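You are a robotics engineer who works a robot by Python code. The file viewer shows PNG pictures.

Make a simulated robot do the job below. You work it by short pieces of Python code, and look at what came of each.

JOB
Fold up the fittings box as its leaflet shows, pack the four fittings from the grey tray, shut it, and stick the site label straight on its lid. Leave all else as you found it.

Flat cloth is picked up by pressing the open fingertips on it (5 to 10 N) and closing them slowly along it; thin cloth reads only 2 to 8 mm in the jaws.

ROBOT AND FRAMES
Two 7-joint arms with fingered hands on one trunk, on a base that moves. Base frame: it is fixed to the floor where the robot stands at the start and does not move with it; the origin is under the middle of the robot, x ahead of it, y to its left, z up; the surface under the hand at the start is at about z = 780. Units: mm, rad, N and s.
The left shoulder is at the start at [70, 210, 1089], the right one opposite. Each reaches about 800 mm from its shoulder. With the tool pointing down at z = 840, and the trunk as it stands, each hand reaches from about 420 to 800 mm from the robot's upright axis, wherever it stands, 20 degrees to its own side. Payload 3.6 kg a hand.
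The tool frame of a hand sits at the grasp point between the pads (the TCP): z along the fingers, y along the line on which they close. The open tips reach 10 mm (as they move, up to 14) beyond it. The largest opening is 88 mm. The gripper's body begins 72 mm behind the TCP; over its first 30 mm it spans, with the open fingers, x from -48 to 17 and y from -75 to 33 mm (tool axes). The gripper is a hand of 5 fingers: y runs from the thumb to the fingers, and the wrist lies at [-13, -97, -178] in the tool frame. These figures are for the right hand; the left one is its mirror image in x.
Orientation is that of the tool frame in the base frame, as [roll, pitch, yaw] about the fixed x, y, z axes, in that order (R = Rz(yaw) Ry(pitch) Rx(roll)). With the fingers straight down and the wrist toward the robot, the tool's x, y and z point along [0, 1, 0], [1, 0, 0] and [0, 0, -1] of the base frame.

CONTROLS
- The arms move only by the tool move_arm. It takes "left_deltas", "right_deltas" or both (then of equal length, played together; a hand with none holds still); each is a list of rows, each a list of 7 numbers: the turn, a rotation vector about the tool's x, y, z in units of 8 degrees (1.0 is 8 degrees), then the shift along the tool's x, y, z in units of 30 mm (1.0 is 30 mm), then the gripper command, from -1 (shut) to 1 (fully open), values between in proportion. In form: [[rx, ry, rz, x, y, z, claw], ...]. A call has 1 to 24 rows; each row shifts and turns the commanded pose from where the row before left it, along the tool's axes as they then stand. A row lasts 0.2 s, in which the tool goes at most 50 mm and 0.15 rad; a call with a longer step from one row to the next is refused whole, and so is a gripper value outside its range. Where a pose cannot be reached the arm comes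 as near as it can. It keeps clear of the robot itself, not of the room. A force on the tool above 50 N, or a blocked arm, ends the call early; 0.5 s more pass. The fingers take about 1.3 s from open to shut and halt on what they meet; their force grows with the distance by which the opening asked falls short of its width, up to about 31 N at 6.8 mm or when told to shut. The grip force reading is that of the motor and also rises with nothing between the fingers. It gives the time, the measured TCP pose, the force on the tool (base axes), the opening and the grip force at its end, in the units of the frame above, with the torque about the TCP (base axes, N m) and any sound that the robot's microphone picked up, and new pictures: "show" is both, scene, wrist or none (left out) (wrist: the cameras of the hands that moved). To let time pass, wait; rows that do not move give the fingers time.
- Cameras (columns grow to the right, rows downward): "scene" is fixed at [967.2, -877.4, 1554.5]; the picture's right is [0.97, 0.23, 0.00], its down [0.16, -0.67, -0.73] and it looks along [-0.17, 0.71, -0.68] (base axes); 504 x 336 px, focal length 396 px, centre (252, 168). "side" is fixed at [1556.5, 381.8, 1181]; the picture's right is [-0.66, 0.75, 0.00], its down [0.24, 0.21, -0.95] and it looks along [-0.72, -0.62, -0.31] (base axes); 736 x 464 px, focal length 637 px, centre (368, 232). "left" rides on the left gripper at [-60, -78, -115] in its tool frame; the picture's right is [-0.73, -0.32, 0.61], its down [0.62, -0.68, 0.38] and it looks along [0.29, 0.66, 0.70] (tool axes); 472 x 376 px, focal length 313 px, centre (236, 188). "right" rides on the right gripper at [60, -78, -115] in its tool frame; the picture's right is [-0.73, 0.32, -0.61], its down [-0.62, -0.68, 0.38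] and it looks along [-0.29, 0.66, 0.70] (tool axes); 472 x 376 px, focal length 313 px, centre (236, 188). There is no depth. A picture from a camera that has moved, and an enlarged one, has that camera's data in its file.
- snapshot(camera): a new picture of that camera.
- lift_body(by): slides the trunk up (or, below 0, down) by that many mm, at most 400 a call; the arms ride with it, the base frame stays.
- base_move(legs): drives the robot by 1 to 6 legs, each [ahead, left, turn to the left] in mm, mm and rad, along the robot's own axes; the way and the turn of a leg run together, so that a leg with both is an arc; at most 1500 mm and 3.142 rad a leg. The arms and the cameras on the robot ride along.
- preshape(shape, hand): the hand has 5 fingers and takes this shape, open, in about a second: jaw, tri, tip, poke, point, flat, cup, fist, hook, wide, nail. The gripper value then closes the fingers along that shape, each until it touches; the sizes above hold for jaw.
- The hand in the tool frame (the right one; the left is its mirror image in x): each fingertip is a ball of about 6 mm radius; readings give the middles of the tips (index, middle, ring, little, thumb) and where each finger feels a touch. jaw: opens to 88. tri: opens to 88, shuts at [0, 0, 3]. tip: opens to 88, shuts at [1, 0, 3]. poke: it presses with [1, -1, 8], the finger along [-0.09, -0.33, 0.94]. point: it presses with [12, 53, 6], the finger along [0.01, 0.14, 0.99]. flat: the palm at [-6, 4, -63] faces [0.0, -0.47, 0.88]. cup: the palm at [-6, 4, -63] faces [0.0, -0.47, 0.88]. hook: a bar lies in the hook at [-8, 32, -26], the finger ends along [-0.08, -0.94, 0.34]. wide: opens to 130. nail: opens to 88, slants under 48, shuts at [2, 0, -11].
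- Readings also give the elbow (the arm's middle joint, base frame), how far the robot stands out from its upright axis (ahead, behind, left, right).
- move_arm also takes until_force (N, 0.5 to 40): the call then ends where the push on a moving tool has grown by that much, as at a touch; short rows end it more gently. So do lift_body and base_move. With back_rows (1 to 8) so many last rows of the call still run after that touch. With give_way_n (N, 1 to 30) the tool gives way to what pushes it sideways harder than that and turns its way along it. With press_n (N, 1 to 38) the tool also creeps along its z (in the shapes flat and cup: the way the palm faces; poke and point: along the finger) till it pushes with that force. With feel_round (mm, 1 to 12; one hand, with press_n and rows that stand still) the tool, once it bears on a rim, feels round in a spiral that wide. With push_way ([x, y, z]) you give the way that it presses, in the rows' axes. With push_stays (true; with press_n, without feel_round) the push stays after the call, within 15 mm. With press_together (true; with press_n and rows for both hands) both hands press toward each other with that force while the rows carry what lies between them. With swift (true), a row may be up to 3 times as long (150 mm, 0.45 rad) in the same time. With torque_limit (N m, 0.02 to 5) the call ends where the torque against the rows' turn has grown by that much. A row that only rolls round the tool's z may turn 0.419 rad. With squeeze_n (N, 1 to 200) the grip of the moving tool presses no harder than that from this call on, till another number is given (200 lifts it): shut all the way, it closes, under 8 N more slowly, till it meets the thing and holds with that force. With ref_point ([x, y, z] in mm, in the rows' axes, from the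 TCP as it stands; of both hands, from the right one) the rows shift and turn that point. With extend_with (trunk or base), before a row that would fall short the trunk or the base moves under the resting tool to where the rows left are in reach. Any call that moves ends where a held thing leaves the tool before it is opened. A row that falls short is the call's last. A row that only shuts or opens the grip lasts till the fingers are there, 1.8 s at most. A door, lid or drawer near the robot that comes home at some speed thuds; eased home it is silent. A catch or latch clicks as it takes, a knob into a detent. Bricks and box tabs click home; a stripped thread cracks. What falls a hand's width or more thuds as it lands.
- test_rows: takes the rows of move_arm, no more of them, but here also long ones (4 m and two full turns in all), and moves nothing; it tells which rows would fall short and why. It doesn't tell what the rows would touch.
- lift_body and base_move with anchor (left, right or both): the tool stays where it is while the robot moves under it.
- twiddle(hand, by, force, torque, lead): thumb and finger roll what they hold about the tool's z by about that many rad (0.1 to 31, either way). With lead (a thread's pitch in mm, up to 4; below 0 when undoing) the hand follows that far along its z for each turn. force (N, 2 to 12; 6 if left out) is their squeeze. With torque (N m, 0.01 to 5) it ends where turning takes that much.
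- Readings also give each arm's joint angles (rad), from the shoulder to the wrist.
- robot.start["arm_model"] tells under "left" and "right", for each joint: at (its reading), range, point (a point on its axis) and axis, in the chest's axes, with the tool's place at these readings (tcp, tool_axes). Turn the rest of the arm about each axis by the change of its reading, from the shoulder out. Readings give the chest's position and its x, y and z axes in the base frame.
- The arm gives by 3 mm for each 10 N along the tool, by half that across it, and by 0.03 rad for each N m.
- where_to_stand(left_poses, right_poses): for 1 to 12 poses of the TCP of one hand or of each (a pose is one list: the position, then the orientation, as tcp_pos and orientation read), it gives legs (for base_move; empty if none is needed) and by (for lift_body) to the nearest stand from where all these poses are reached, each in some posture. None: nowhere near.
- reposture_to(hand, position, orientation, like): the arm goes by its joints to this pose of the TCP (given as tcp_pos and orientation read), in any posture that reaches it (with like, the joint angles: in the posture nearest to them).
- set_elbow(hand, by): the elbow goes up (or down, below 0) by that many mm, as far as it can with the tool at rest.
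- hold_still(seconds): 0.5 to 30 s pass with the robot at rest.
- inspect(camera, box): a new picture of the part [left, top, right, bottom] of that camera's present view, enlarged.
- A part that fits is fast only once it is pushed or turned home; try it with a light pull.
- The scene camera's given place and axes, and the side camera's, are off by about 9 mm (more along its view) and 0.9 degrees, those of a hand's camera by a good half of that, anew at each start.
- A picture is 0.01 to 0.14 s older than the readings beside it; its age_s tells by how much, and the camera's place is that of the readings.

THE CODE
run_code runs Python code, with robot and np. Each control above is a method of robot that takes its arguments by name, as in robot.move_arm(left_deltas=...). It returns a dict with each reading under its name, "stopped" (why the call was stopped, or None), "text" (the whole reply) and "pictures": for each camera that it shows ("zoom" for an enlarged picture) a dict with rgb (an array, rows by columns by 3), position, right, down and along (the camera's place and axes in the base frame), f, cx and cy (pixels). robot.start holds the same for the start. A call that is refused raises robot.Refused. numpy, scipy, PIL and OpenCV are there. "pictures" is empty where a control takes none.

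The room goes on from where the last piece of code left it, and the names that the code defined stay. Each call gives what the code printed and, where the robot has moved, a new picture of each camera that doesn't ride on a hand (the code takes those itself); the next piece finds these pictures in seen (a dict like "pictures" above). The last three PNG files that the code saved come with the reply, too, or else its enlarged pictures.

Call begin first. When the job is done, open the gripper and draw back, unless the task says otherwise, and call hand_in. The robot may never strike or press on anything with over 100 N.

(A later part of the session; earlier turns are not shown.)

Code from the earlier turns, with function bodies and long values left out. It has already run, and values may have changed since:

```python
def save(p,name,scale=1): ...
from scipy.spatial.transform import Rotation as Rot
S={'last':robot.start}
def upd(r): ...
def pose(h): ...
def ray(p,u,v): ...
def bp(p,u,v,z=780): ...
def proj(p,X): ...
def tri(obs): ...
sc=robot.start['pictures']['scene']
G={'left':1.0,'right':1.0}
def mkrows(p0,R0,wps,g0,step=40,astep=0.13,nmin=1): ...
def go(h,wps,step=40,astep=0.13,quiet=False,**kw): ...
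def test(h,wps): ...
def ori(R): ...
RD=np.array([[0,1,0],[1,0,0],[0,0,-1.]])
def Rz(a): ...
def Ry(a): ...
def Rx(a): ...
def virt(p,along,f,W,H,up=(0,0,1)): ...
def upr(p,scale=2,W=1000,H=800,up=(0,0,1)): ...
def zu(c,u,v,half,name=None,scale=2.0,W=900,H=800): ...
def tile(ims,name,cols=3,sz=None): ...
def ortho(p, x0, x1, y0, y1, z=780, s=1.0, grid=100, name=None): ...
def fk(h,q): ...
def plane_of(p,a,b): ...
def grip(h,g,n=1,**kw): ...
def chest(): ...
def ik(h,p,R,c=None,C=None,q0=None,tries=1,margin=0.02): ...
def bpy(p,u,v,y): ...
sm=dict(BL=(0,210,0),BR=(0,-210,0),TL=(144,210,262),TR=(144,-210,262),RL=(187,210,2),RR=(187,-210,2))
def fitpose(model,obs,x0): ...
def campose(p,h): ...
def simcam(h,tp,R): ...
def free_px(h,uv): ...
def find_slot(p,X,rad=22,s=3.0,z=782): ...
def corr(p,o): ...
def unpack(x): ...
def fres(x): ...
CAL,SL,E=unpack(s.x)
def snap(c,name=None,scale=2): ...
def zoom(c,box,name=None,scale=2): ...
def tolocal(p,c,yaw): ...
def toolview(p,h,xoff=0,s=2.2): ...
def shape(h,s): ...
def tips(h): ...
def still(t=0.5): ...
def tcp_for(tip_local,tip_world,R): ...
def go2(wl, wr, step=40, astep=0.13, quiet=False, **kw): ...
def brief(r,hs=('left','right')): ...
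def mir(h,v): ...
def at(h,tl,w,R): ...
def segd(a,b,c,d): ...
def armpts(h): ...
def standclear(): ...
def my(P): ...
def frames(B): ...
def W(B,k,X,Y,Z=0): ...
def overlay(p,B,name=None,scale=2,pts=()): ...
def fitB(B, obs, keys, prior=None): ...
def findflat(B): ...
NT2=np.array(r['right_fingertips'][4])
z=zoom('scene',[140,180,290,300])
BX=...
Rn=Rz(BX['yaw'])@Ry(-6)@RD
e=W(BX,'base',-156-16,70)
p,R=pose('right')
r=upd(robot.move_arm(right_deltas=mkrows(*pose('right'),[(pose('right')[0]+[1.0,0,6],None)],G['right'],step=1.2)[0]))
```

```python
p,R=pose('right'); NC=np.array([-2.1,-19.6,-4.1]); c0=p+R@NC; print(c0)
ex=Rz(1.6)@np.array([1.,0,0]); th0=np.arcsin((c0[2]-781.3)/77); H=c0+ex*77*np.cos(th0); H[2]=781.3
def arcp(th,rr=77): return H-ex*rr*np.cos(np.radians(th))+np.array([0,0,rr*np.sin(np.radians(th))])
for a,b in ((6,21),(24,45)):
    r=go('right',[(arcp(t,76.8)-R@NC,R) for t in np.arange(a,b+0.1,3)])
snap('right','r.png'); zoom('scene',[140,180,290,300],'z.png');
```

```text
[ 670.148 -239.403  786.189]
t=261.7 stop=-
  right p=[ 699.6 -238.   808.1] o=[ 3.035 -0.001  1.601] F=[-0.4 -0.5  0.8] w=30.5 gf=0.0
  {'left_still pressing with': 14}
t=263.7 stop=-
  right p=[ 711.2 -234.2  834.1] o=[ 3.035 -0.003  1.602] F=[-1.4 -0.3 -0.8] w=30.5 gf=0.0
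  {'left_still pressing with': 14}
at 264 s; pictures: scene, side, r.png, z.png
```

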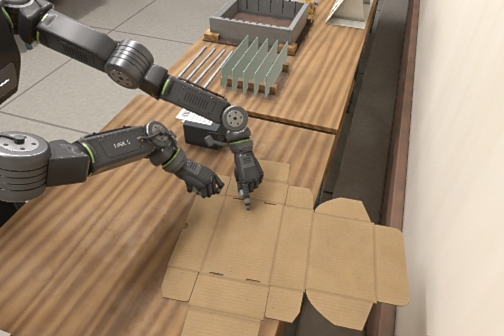

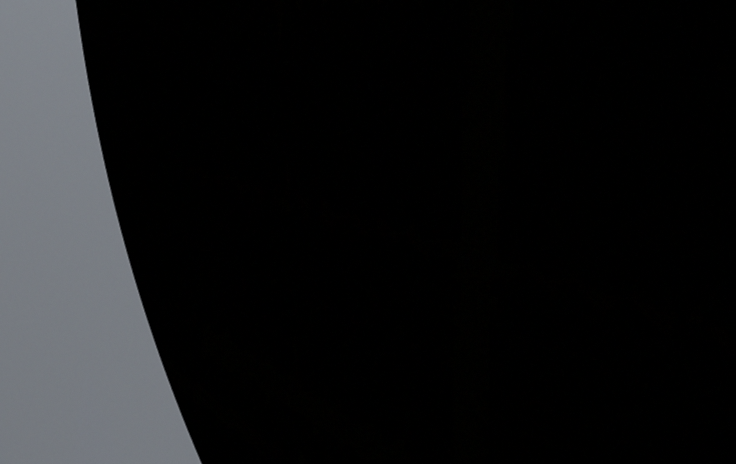

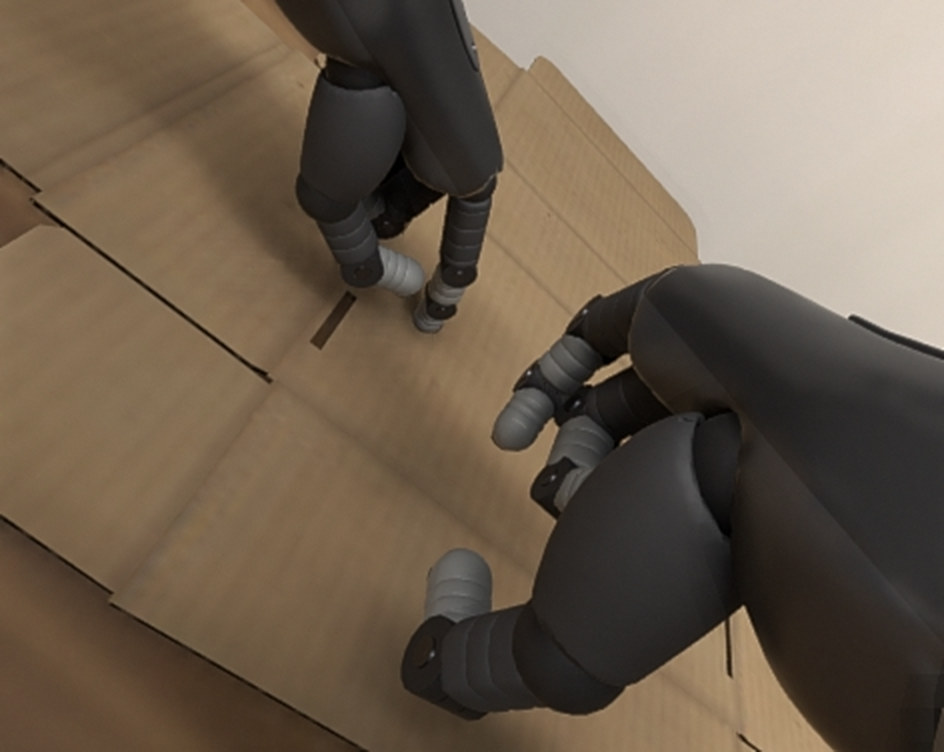

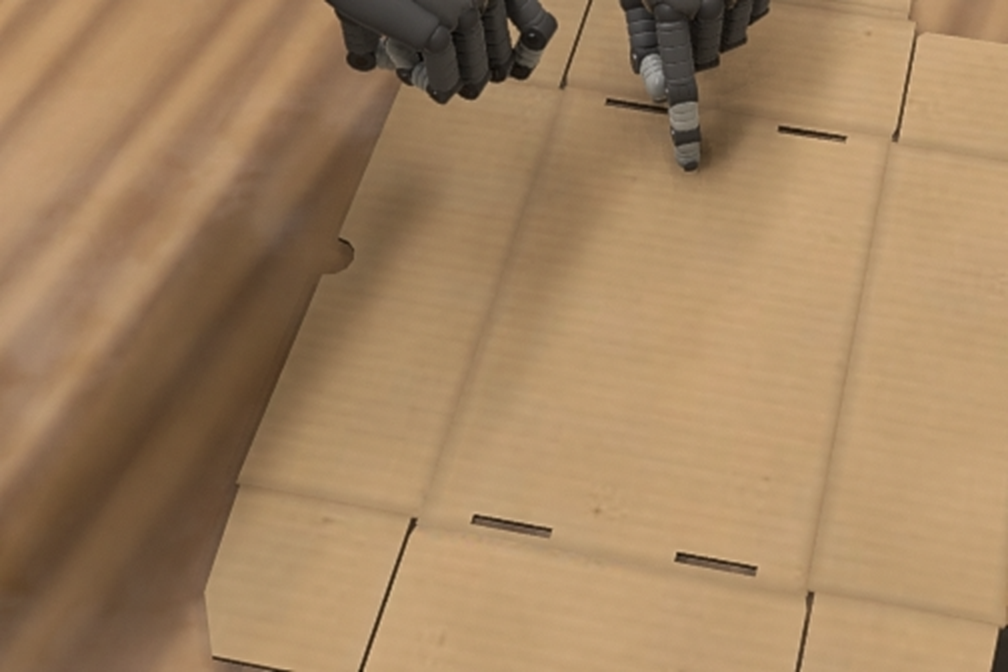

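```python
p,R=pose('left'); go('left',[(p+[0,0,50],R),(np.array([760,-60,930]),RD)],quiet=True)
p,R=pose('right'); go('right',[(np.array([720,-540,930]),RD)],quiet=True)
shape('left','nail'); grip('left',0.1); grip('right',0.1)
z=zoom('scene',[140,180,290,300])
BX=fitB(BX,[(z,'base',(-42,-116.5),(512/2,525/2)),(z,'base',(42,-116.5),(716/2,563/2)),(z,'base',(42,116.5),(812/2,133/2))],['x','y','yaw'])
scc=corr(sc,CAL['scene']); print('near edge',[bp(scc,u,v) for u,v in [(139,97),(0,232)]])
r=upd(robot.base_move(legs=[[55,0,0]])); print(r['robot x, y, heading'],standclear())
NI=np.array([-0.3,28.9,-11.3]); Rk=Ry(5)@RD
el=W(BX,'base',75+16,240); er=W(BX,'base',75+16,-240); print(el,er)
go2([at('left',NI,el+[0,0,50],Rk),at('left',NI,el+[0,0,12],Rk)],[at('right',NI,er+[0,0,50],Rk),at('right',NI,er+[0,0,12],Rk)])
print(standclear(),S['last']['right_elbow'])
```

```text
{'x': 831.9, 'y': -301.8, 'yaw': 1.8} res mm [-0.3 -0.1  0.4 -0.1 -0.   0.2]
near edge [array([315.912, 208.82 , 780.   ]), array([ 247.172, -430.876,  780.   ])]
[172.9, -290.6, 0.001] 154.3395137809824
[915.317 -59.06  781.5  ] [ 930.394 -538.823  781.5  ]
t=278.2 stop=-
  left p=[883.9 -57.6 823.5] o=[-3.053  0.001  1.573] F=[ 0.3 -0.5 -0.3] w=48.6 gf=0.0
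  right p=[ 901.5 -537.1  825. ] o=[-3.058  0.001  1.574] F=[-0.1  0.1 -0.4] w=47.5 gf=0.0
  {'right hand out of reach, approached as far as the arm can': 'row 5 (row 5: the arm is stretched; short by 6.0 mm and 0.0 rad)'}
156.8926922744312 [537.3, -539.9, 1100.9]
at 278 s; pictures: scene, side, 261_zoom.png
```

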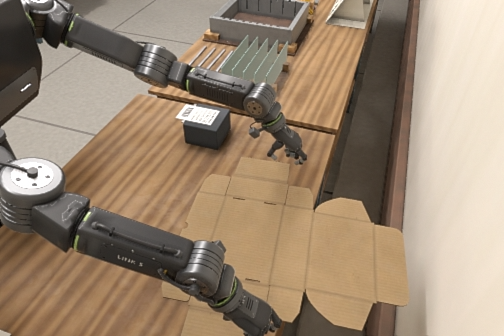

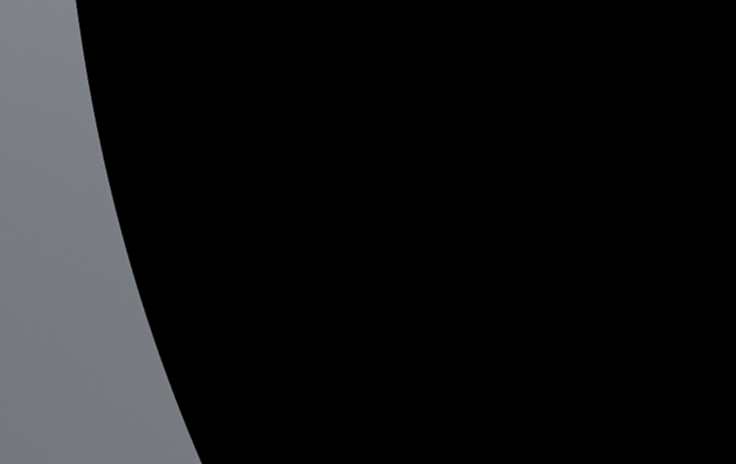

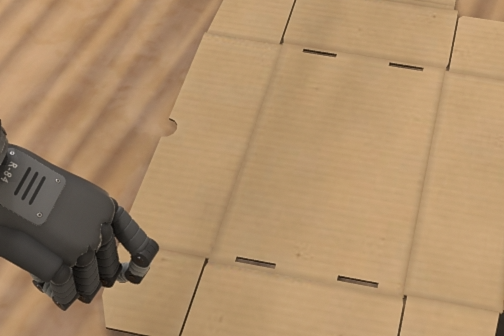

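```python
r=upd(robot.base_move(legs=[[42,0,0]],anchor='both')); print(r['stopped'],r['robot x, y, heading'],standclear())
r=go2([at('left',NI,el+[0,0,9],Rk)],[at('right',NI,er+[0,0,9],Rk)])
pl_,pr_=pose('left')[0],pose('right')[0]
r=go2([(pl_,Rk,None,5),(pl_+[-20,0,0],Rk,None,5),(pl_+[-100,0,0],Rk)],[(pr_,Rk,None,5),(pr_+[-20,0,0],Rk,None,5),(pr_+[-115,0,0],Rk)],step=8,press_n=2)
print(tips('left')[0],tips('right')[0],S['last']['right_elbow'],standclear())
snap('right','r.png'); snap('left','l.png');
```

```text
None [213.0, -293.7, -0.002] 146.76671820051686
t=281.1 stop=-
  left p=[885.5 -61.7 782.8] o=[-3.053  0.001  1.573] F=[ 0.4 -0.1  0.9] w=48.6 gf=0.1
  right p=[ 900.  -537.5  783. ] o=[-3.058 -0.001  1.574] F=[ 0.  -0.7 -0.7] w=47.5 gf=0.0
t=286.1 stop=-
  left p=[785.9 -59.2 778.1] o=[-3.057 -0.001  1.571] F=[1.  0.6 2.8] w=48.8 gf=0.1 touch=[[-3.8, 27.9, -3.6], None, None, None, None]
  right p=[ 785.3 -537.4  780. ] o=[-3.05   0.003  1.565] F=[0.5 0.4 0.7] w=48.1 gf=0.0 touch=[[0.4, 28.1, -4.8], None, None, None, None]
[816.381 -58.802 786.053] [ 815.971 -537.557  787.024] [511.4, -703.7, 1123.2] 115.35830568810331
at 286 s; pictures: scene, side, r.png, l.png
```

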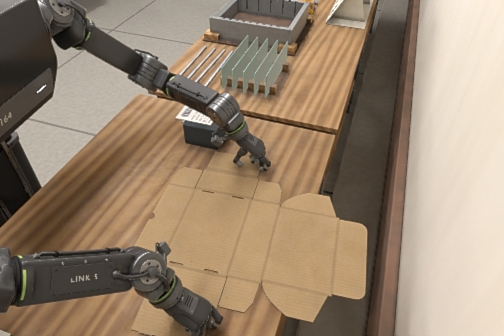

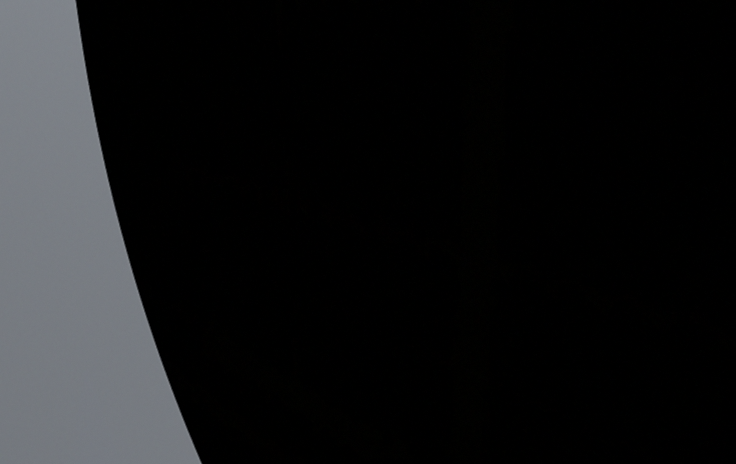

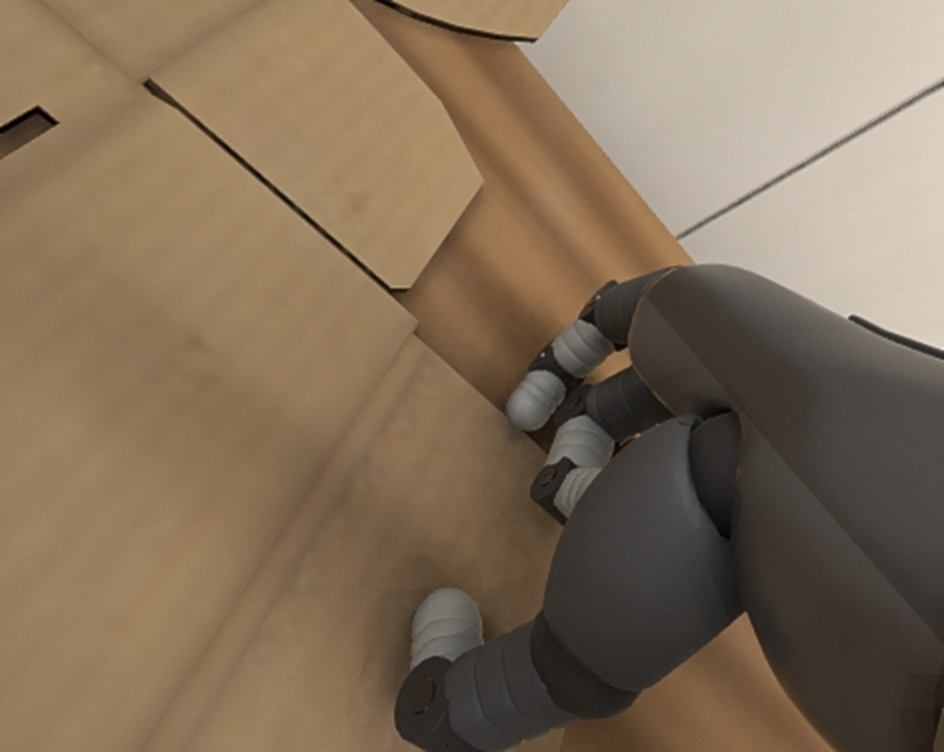

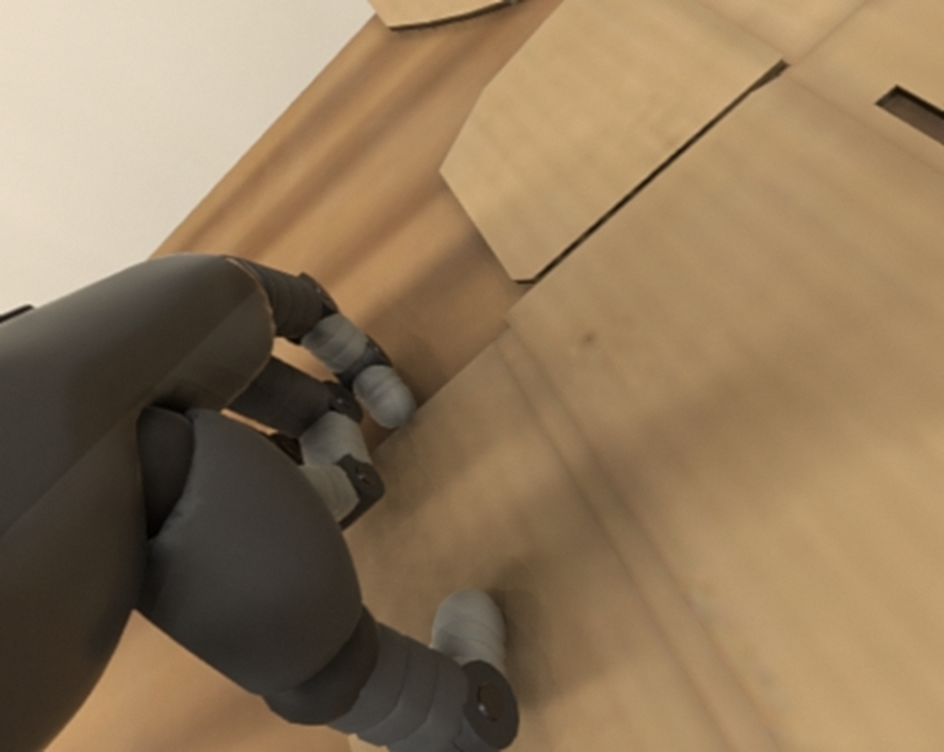

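```python
def rake(dl,dr,n=None):
    pl_,pr_=pose('left')[0],pose('right')[0]
    r=go2([(pl_,Rk,None,2),(pl_+dl,Rk)],[(pr_,Rk,None,2),(pr_+dr,Rk)],step=8,press_n=2,quiet=True)
    print(tips('left')[0],tips('right')[0],S['last']['right_elbow'],round(standclear()),r['stopped'],[k for k in r if 'reach' in k])
    return r
r=upd(robot.lift_body(by=50,anchor='both')); print(r['stopped'],r['chest position'],standclear())
rake([-70,-14,0],[-70,0,0])
r=upd(robot.base_move(legs=[[-130,0,0]],anchor='both')); print(r['stopped'],r['robot x, y, heading'],standclear())
rake([-90,0,0],[-90,0,0])
snap('left','l.png');
```

```text
None [218.4, -292.8, 1240.6] 146.7094807110118
[745.578 -74.201 787.949] [ 745.928 -537.171  787.408] [473.7, -724.5, 1142.2] 133 None []
None [86.3, -293.3, -0.006] 91.97563216915027
[660.028 -77.655 787.78 ] [ 656.136 -539.332  786.077] [359.6, -706.7, 1132.7] 56 None []
at 297 s; pictures: scene, side, l.png
```

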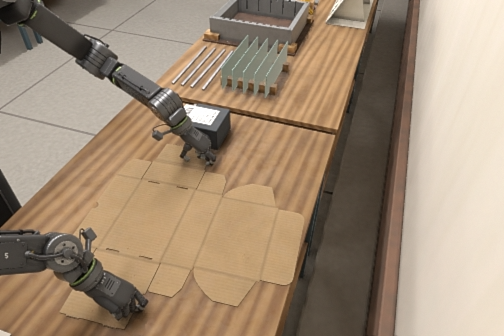

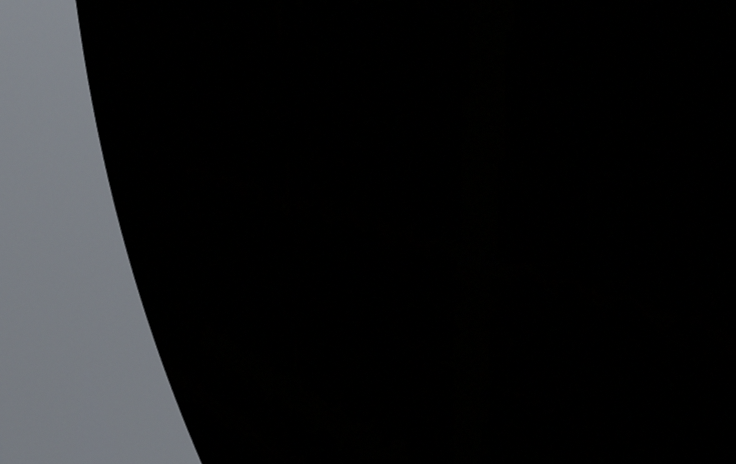

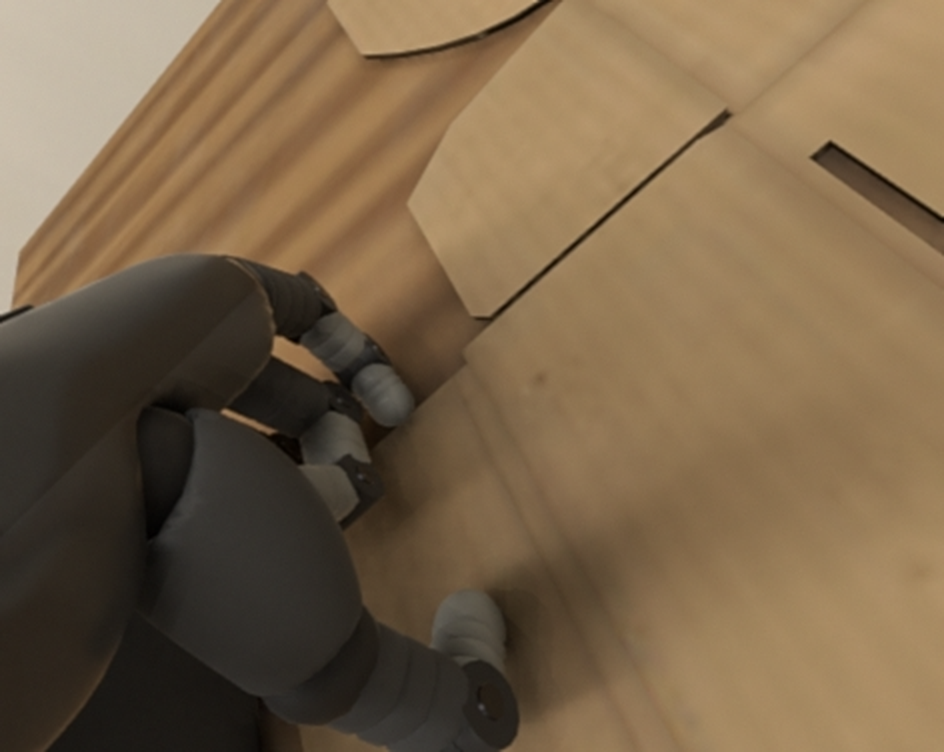

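```python
pl_,pr_=pose('left')[0],pose('right')[0]
go2([(pl_+[6,0,0],Rk),(pl_+[6,0,30],Rk),(pl_+[80,-60,60],Rk)],[(pr_+[6,0,0],Rk),(pr_+[6,0,30],Rk),(pr_+[80,80,60],Rk)],quiet=True); print(standclear())
r=upd(robot.base_move(legs=[[0,60,0]],anchor='both')); print(r['stopped'],r['robot x, y, heading'],standclear())
z=zoom('scene',[50,150,320,336]); BX.update(x=580,y=-300,yaw=0); overlay(z,BX,'z.png');
```

```text
116.05436774491741
None [90.1, -234.7, -0.003] 121.56850711475951
at 301 s; pictures: scene, side, z.png
```

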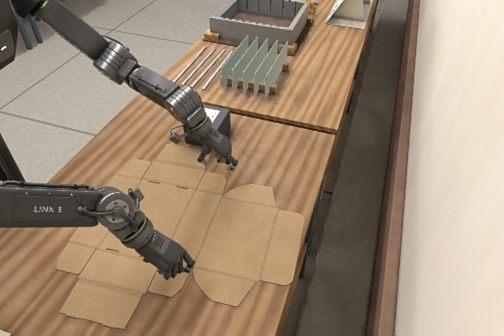

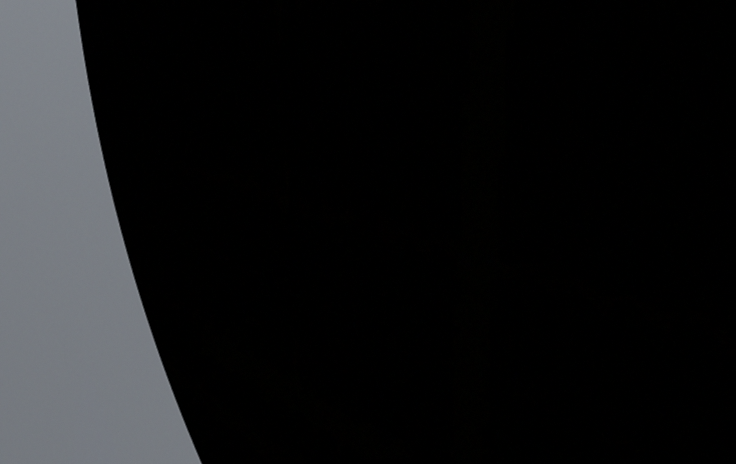

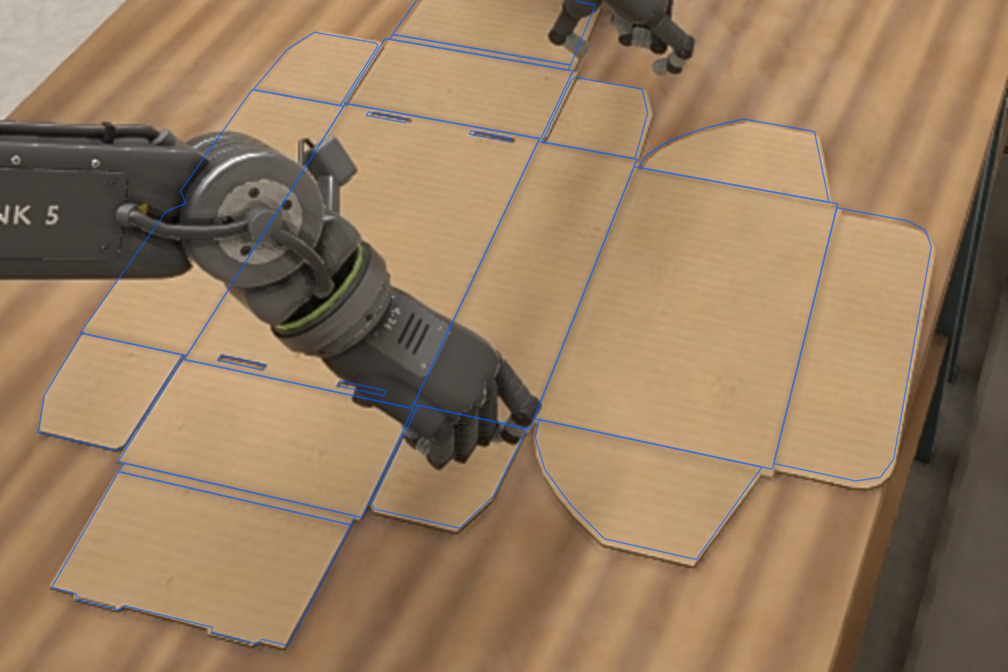

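```python
BX.update(x=581,y=-302,yaw=-0.4)
el=W(BX,'base',152+16,160); er=W(BX,'base',152+16,-160)
go2([at('left',NI,el+[0,0,40],Rk),at('left',NI,el+[0,0,9],Rk)],[at('right',NI,er+[0,0,40],Rk),at('right',NI,er+[0,0,9],Rk)])
rake([-12,0,0],[-12,0,0])
rake([-90,0,0],[-100,0,0])
r=upd(robot.base_move(legs=[[-130,0,0]],anchor='both')); print(r['stopped'],r['robot x, y, heading'],standclear())
if standclear()>90:
    rake([-50,0,0],[-60,0,0])
z=zoom('scene',[0,130,300,330],'z.png')
```

```text
t=302.4 stop=-
  left p=[ 719.7 -145.   780.2] o=[-3.054  0.     1.574] F=[ 0.6 -0.2  0. ] w=49.3 gf=0.2
  right p=[ 717.6 -460.4  784.1] o=[-3.053 -0.003  1.57 ] F=[-0.7  0.2 -0.5] w=48.1 gf=0.0
[ 738.847 -145.934  785.872] [ 735.928 -460.367  787.008] [403.8, -588.3, 1125.9] 103 None []
[ 649.861 -145.033  785.672] [ 635.721 -461.077  786.339] [351.3, -654.0, 1122.6] 57 None []
None [-43.9, -231.1, -0.002] 118.13019812248892
[ 597.127 -145.42   787.235] [ 572.688 -460.226  786.59 ] [253.2, -612.5, 1115.7] 101 None []
at 314 s; pictures: scene, side, z.png
```

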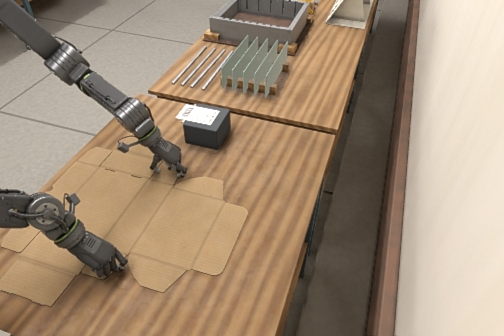

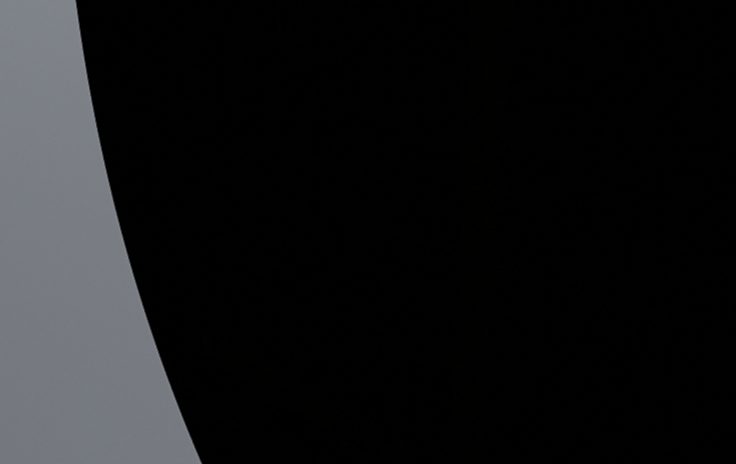

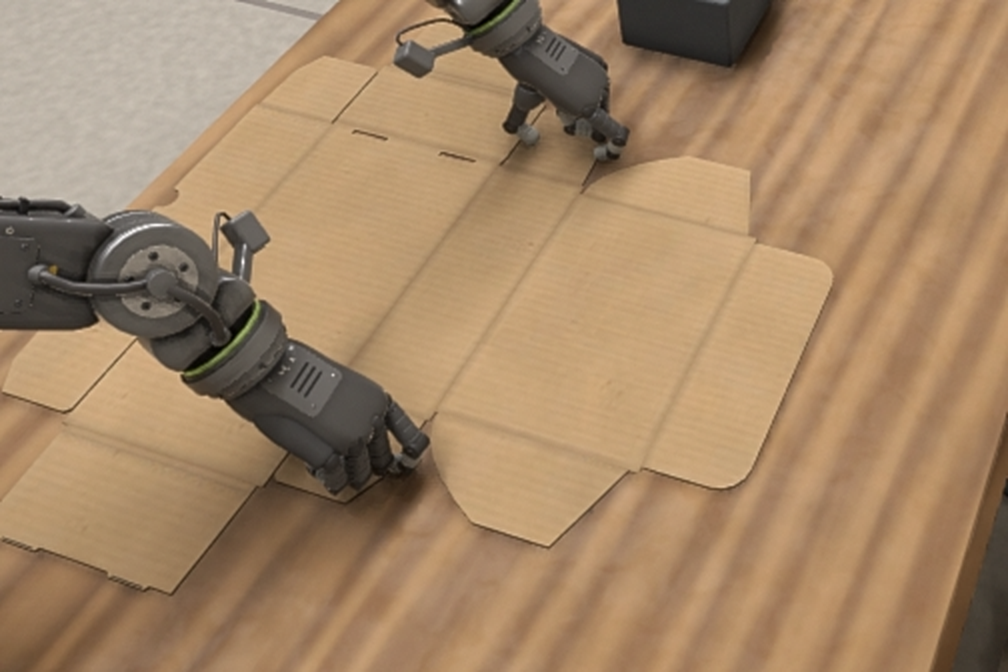

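```python
r=upd(robot.base_move(legs=[[-50,0,0]],anchor='both')); print(r['stopped'],r['robot x, y, heading'],standclear())
rake([-55,0,0],[-60,0,0])
pl_,pr_=pose('left')[0],pose('right')[0]
go2([(pl_+[6,0,0],Rk),(pl_+[6,0,30],Rk),(np.array([450,-100,1000]),RD)],[(pr_+[6,0,0],Rk),(pr_+[6,0,30],Rk),(np.array([480,-420,1000]),RD)],quiet=True); print(standclear())
shape('right','jaw')
r=upd(robot.lift_body(by=110)); print(r['chest position'],r['right_tcp_pos'])
go('left',[(np.array([380,-130,1150]),Rz(-30)@RD)],quiet=True)
pl=snap('left','l.png'); pr=snap('right','r.png')
BX.update(x=370,y=-290,yaw=-5.4)
z=zoom('scene',[0,130,300,330]); overlay(z,BX,'z.png');
```

```text
None [-92.2, -231.3, -0.006] 128.12222293515595
[ 544.047 -145.069  787.349] [ 514.004 -460.632  787.025] [195.9, -622.9, 1116.1] 129 None []
204.4084764336649
[-88.6, -233.4, 1348.1] [481.3, -420.6, 1107.8]
at 327 s; pictures: scene, side, l.png, r.png, z.png
```

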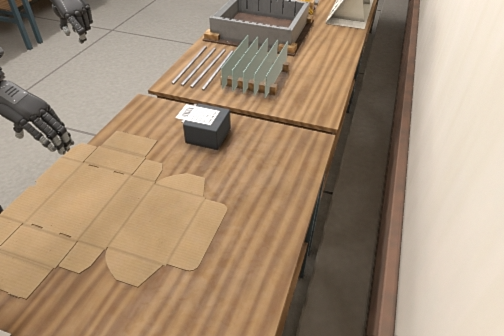

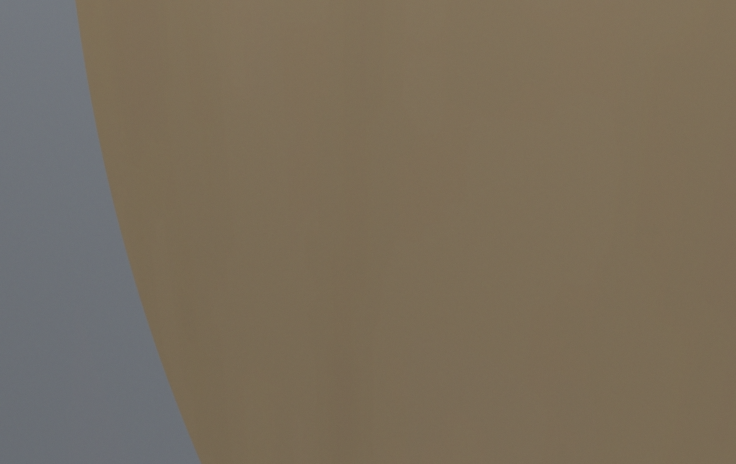

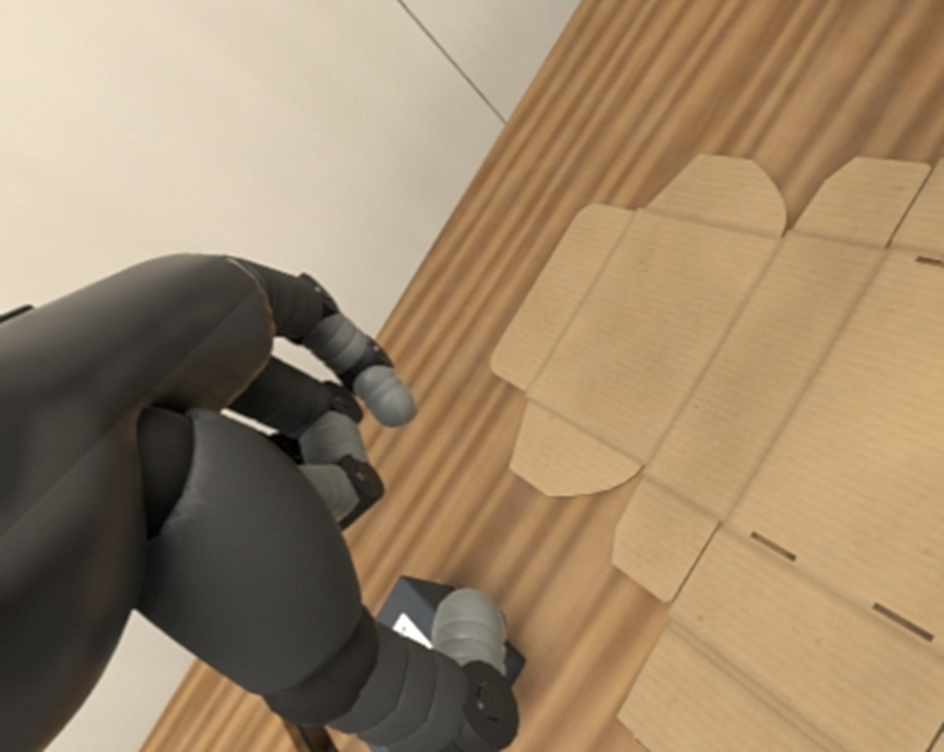

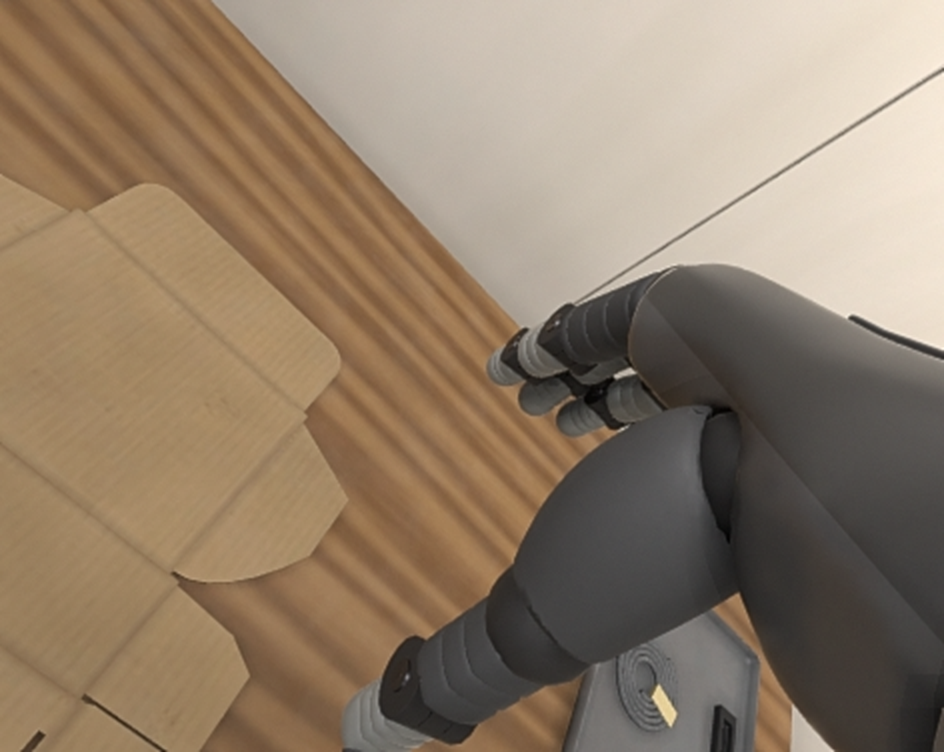

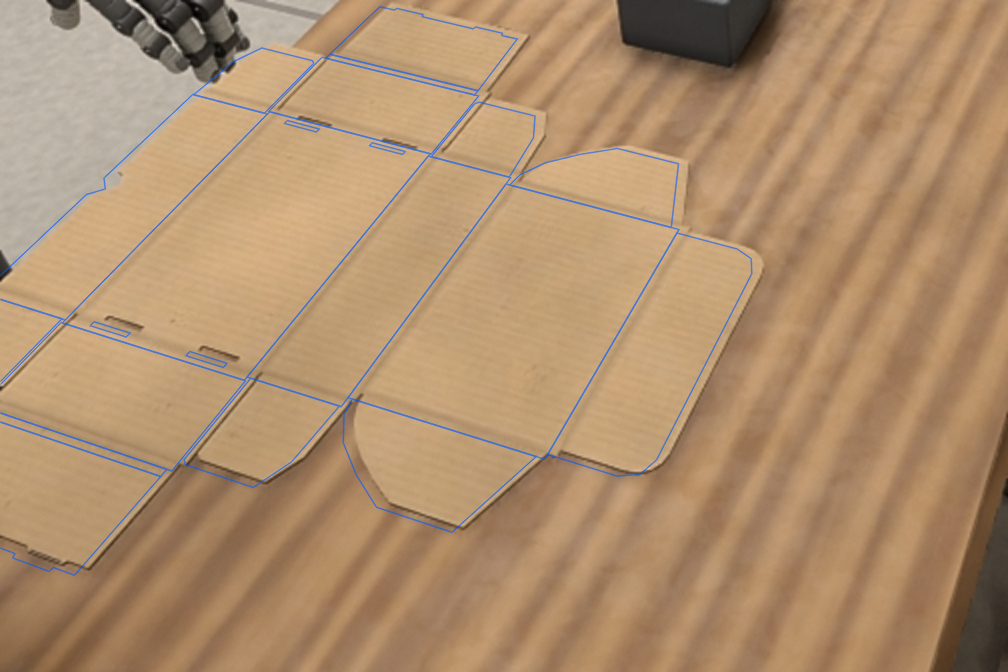

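```python
BX=fitB(BX,[(z,'base',(-42,-116.5),(124/2,323/2)),(z,'base',(42,-116.5),(219/2,353/2)),(z,'base',(-42,116.5),(314/2,121/2)),(z,'base',(42,116.5),(399/2,143/2))],['x','y','yaw'])
go('right',[(np.array([440,-480,1150]),RD)],quiet=True)
r=upd(robot.base_move(legs=[[-70,-250,0]])); print(r['robot x, y, heading'],standclear())
go('left',[(np.array([250,-500,1260]),Rz(-55)@RD)],quiet=True)
Rs=Rz(-4)@RD
go('right',[(np.array([361,-858,1150]),Rs),(np.array([361,-858,1080]),Rs)],quiet=True)
print(S['last']['stands out'],S['last']['right_elbow'])
pl=snap('left'); pr=snap('right')
im=overlay(pl,BX,'l.png',pts=[(383,-645,1042),(352,-1065,1042)]); overlay(pr,BX,'r.png',pts=[(383-31*t,-645-420*t,1042) for t in np.arange(0,1.01,0.1)]);
```

```text
{'x': 376.6, 'y': -282.4, 'yaw': -5.7} res mm [-0.2 -0.5  0.4 -0.2 -0.2  0.2 -0.   0.7]
[-164.6, -487.0, 0.001] 106.87314163426556
[587.0, 267.0, 421.0, 568.0] [8.7, -988.4, 1326.1]
at 336 s; pictures: scene, side, l.png, r.png
```

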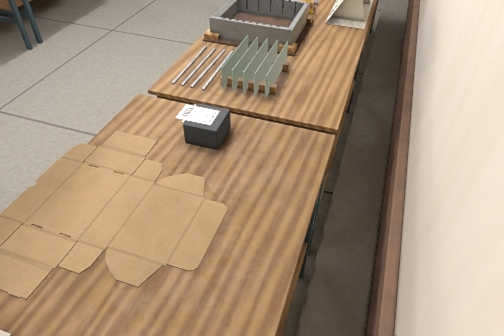

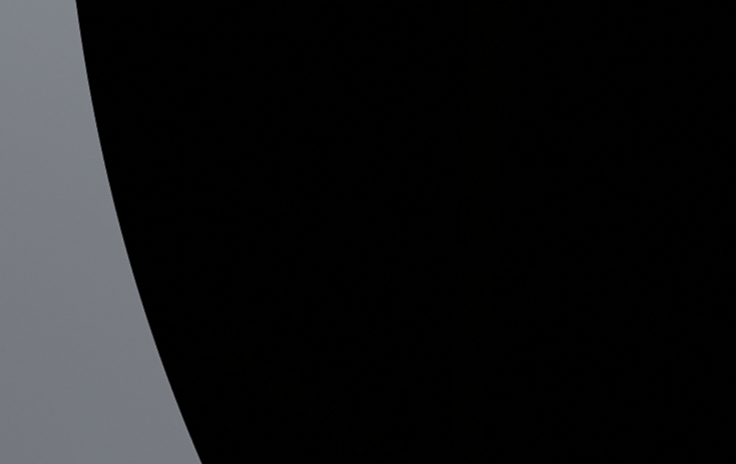

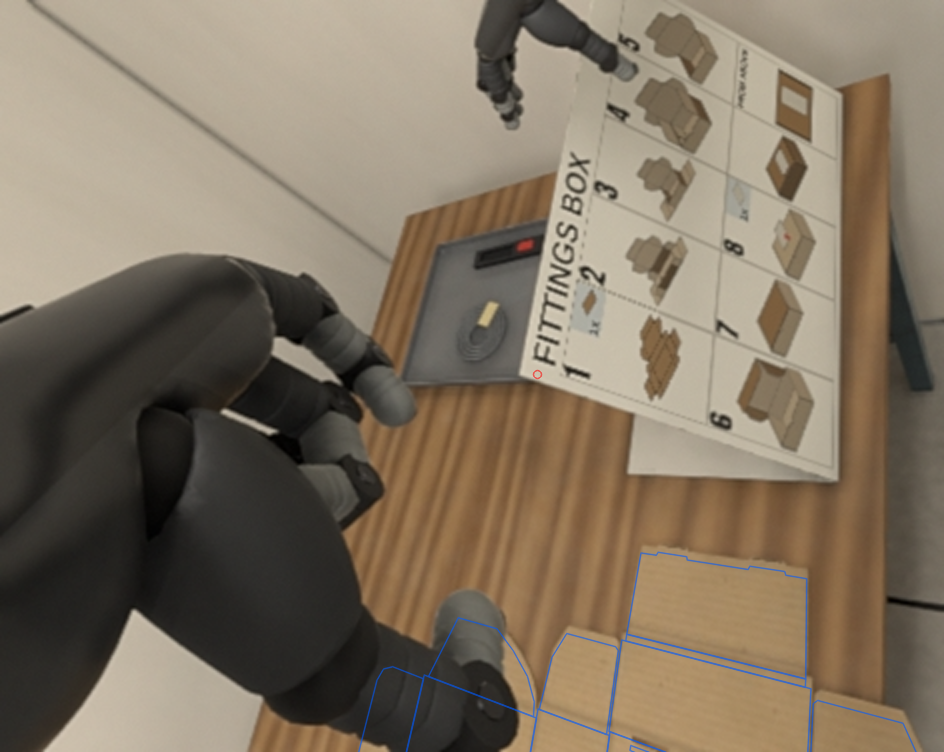

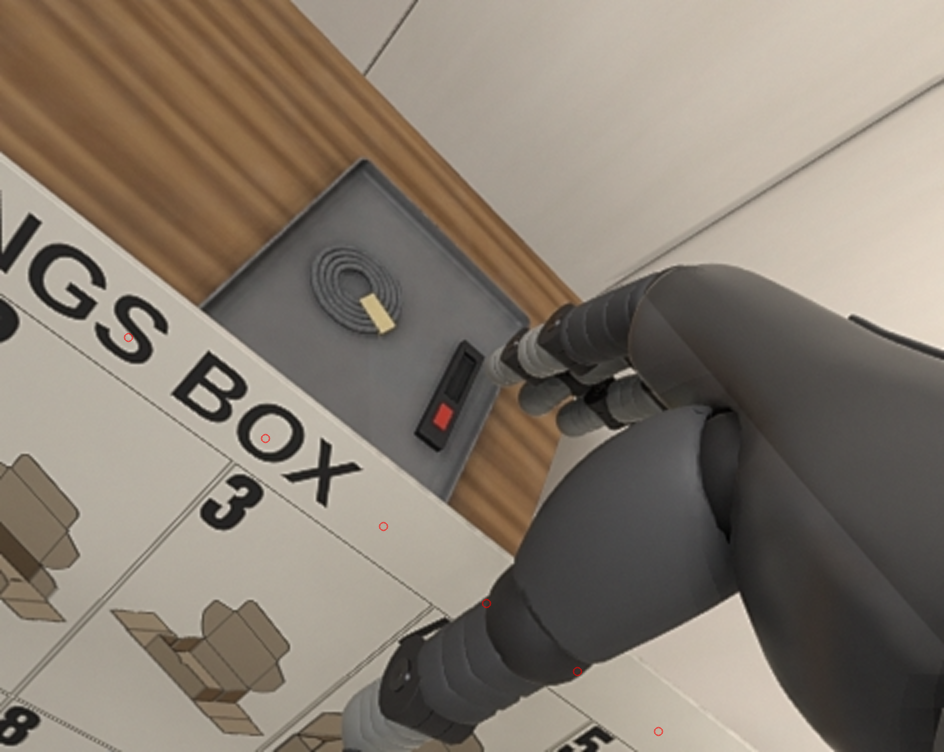

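```python
a,b=bp(pr,1,79,1042),bp(pr,257,281,1042); print(a,b,bp(pl,259,188,1042),bp(pl,419,241,780))
xe=np.interp(858,[-a[1],-b[1]],[a[0],b[0]]); print(xe)
r=go('right',[(np.array([xe-13,-856,1021]),Rs)],until_force=4)
r=grip('right',-1,1,squeeze_n=12); r=still(1.0); brief(r,('right',))
p,R=pose('right'); STAND_G2=p.copy()
r=go('right',[(p+[-8,0,8],R)],step=3)
grip('right',-1,1,squeeze_n=20)
r=go('right',[(p+[-50,0,62],R)],step=6)
r=still(1); brief(r,('right',))
pl=snap('left','l.png'); pr=snap('right','r.png')
```

```text
[ 395.65  -722.573 1042.   ] [ 381.734 -903.092 1042.   ] [ 399.701 -646.281 1042.   ] [ 248.147 -637.432  780.   ]
385.2097508547879
t=339.3 stop=-
  right p=[ 374.  -857.9 1021.4] o=[ 3.139 -0.004  1.495] F=[ 0.  -0.6  0.4] w=86.1 gf=0.2
t=343.7 stop=-
  right p=[ 371.8 -855.4 1022.3] o=[-3.128 -0.004  1.497] F=[0.53 0.18 2.7 ] w=1.4 gf=12.4 touch=[[6.8, 6.5, -24.4], None, [-23.5, -5.3, -2.6], [-40.0, 7.1, -23.8], [-1.6, -12.0, 5.1]]
t=344.9 stop=-
  right p=[ 363.1 -856.1 1028.2] o=[-3.134 -0.006  1.495] F=[-0.8  0.6 -0.2] w=1.1 gf=11.8 touch=[[6.0, 7.0, -23.6], None, [-22.9, -4.2, -1.8], [-39.6, 7.2, -25.0], [-2.1, -10.9, 3.5]]
t=349.4 stop=-
  right p=[ 321.  -855.4 1081.6] o=[ 3.142 -0.007  1.495] F=[-0.8 -0.1 -2.5] w=0.0 gf=19.8 touch=[[9.7, -0.1, 3.0], [-8.6, -2.4, 0.6], [-22.6, -5.8, -0.8], None, [1.2, -5.1, 3.0]]
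t=350.4 stop=-
  right p=[ 321.1 -855.1 1081.5] o=[ 3.141 -0.006  1.494] F=[-0.06  0.03 -2.82] w=0.0 gf=19.7 touch=[[5.9, 1.0, 4.2], [-7.5, -4.5, 0.8], [-19.8, -8.8, -2.5], None, [-1.3, -4.6, 3.1]]
at 350 s; pictures: scene, side, l.png, r.png
```

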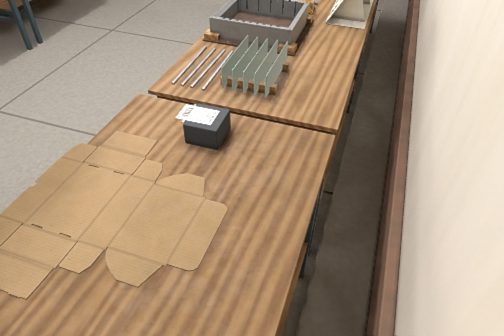

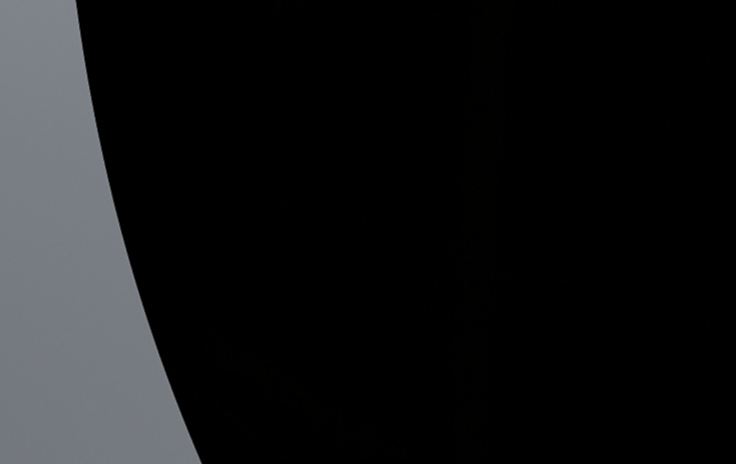

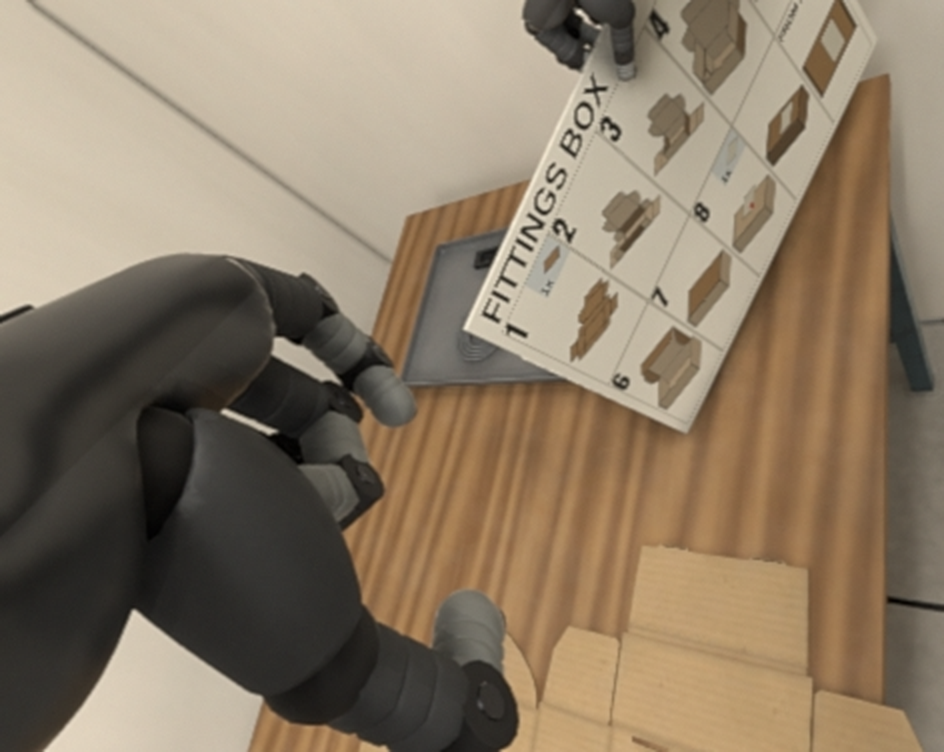

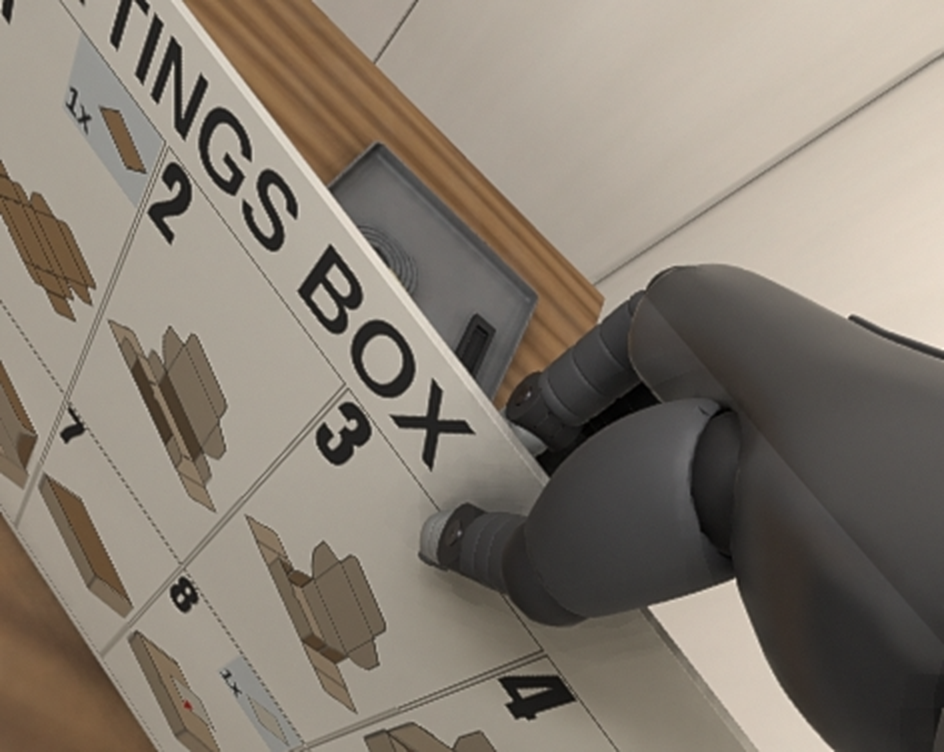

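```python
p,R=pose('right')
def standfit(obs,x0):
    x,res=fitpose(sm,obs,x0); Rr=Rot.from_euler('xyz',x[3:]).as_matrix(); print(x[:3],np.degrees(x[3:]),res)
    for k in sm: print(k,Rr@np.array(sm[k])+x[:3],end='; ')
    print(); return x
sm['G']=(133,0,241)
x=standfit([(pl,'TL',232,165),(pl,'BL',343,216),(pl,'BR',438,20),(pr,'G',*proj(pr,p+R@np.array([0,-2,0])))],[270,-840,810,0,-0.3,-0.45])
r=go('right',[(p+[0,60,8],R),(p+[0,120,8],Rz(20)@R)],step=8,astep=0.03)
pl=snap('left','l.png'); pr=snap('right','r.png')
```

```text
[ 277.642 -871.376  813.762] [ -8.064 -23.397 -25.531] [ 0.912 -0.349 -0.605  0.61   0.261 -0.256  0.075 -0.214]
BL [ 377.814 -688.798  786.727]; BR [  177.47  -1053.954   840.797]; TL [ 419.954 -668.198 1081.989]; TR [  219.61  -1033.353  1136.059]; RL [ 532.089 -762.177  862.803]; RR [  331.745 -1127.333   916.873]; G [ 316.853 -852.641 1085.573]; 
t=355.0 stop=-
  right p=[ 318.9 -737.3 1089.7] o=[ 3.138 -0.005  1.852] F=[ 0.  -0.8 -3. ] w=0.0 gf=20.5 touch=[[7.2, -3.7, 2.9], [-9.5, -4.1, -0.1], [-23.0, -4.3, -1.8], None, [-0.2, -7.5, 2.9]]
at 355 s; pictures: scene, side, l.png, r.png
```

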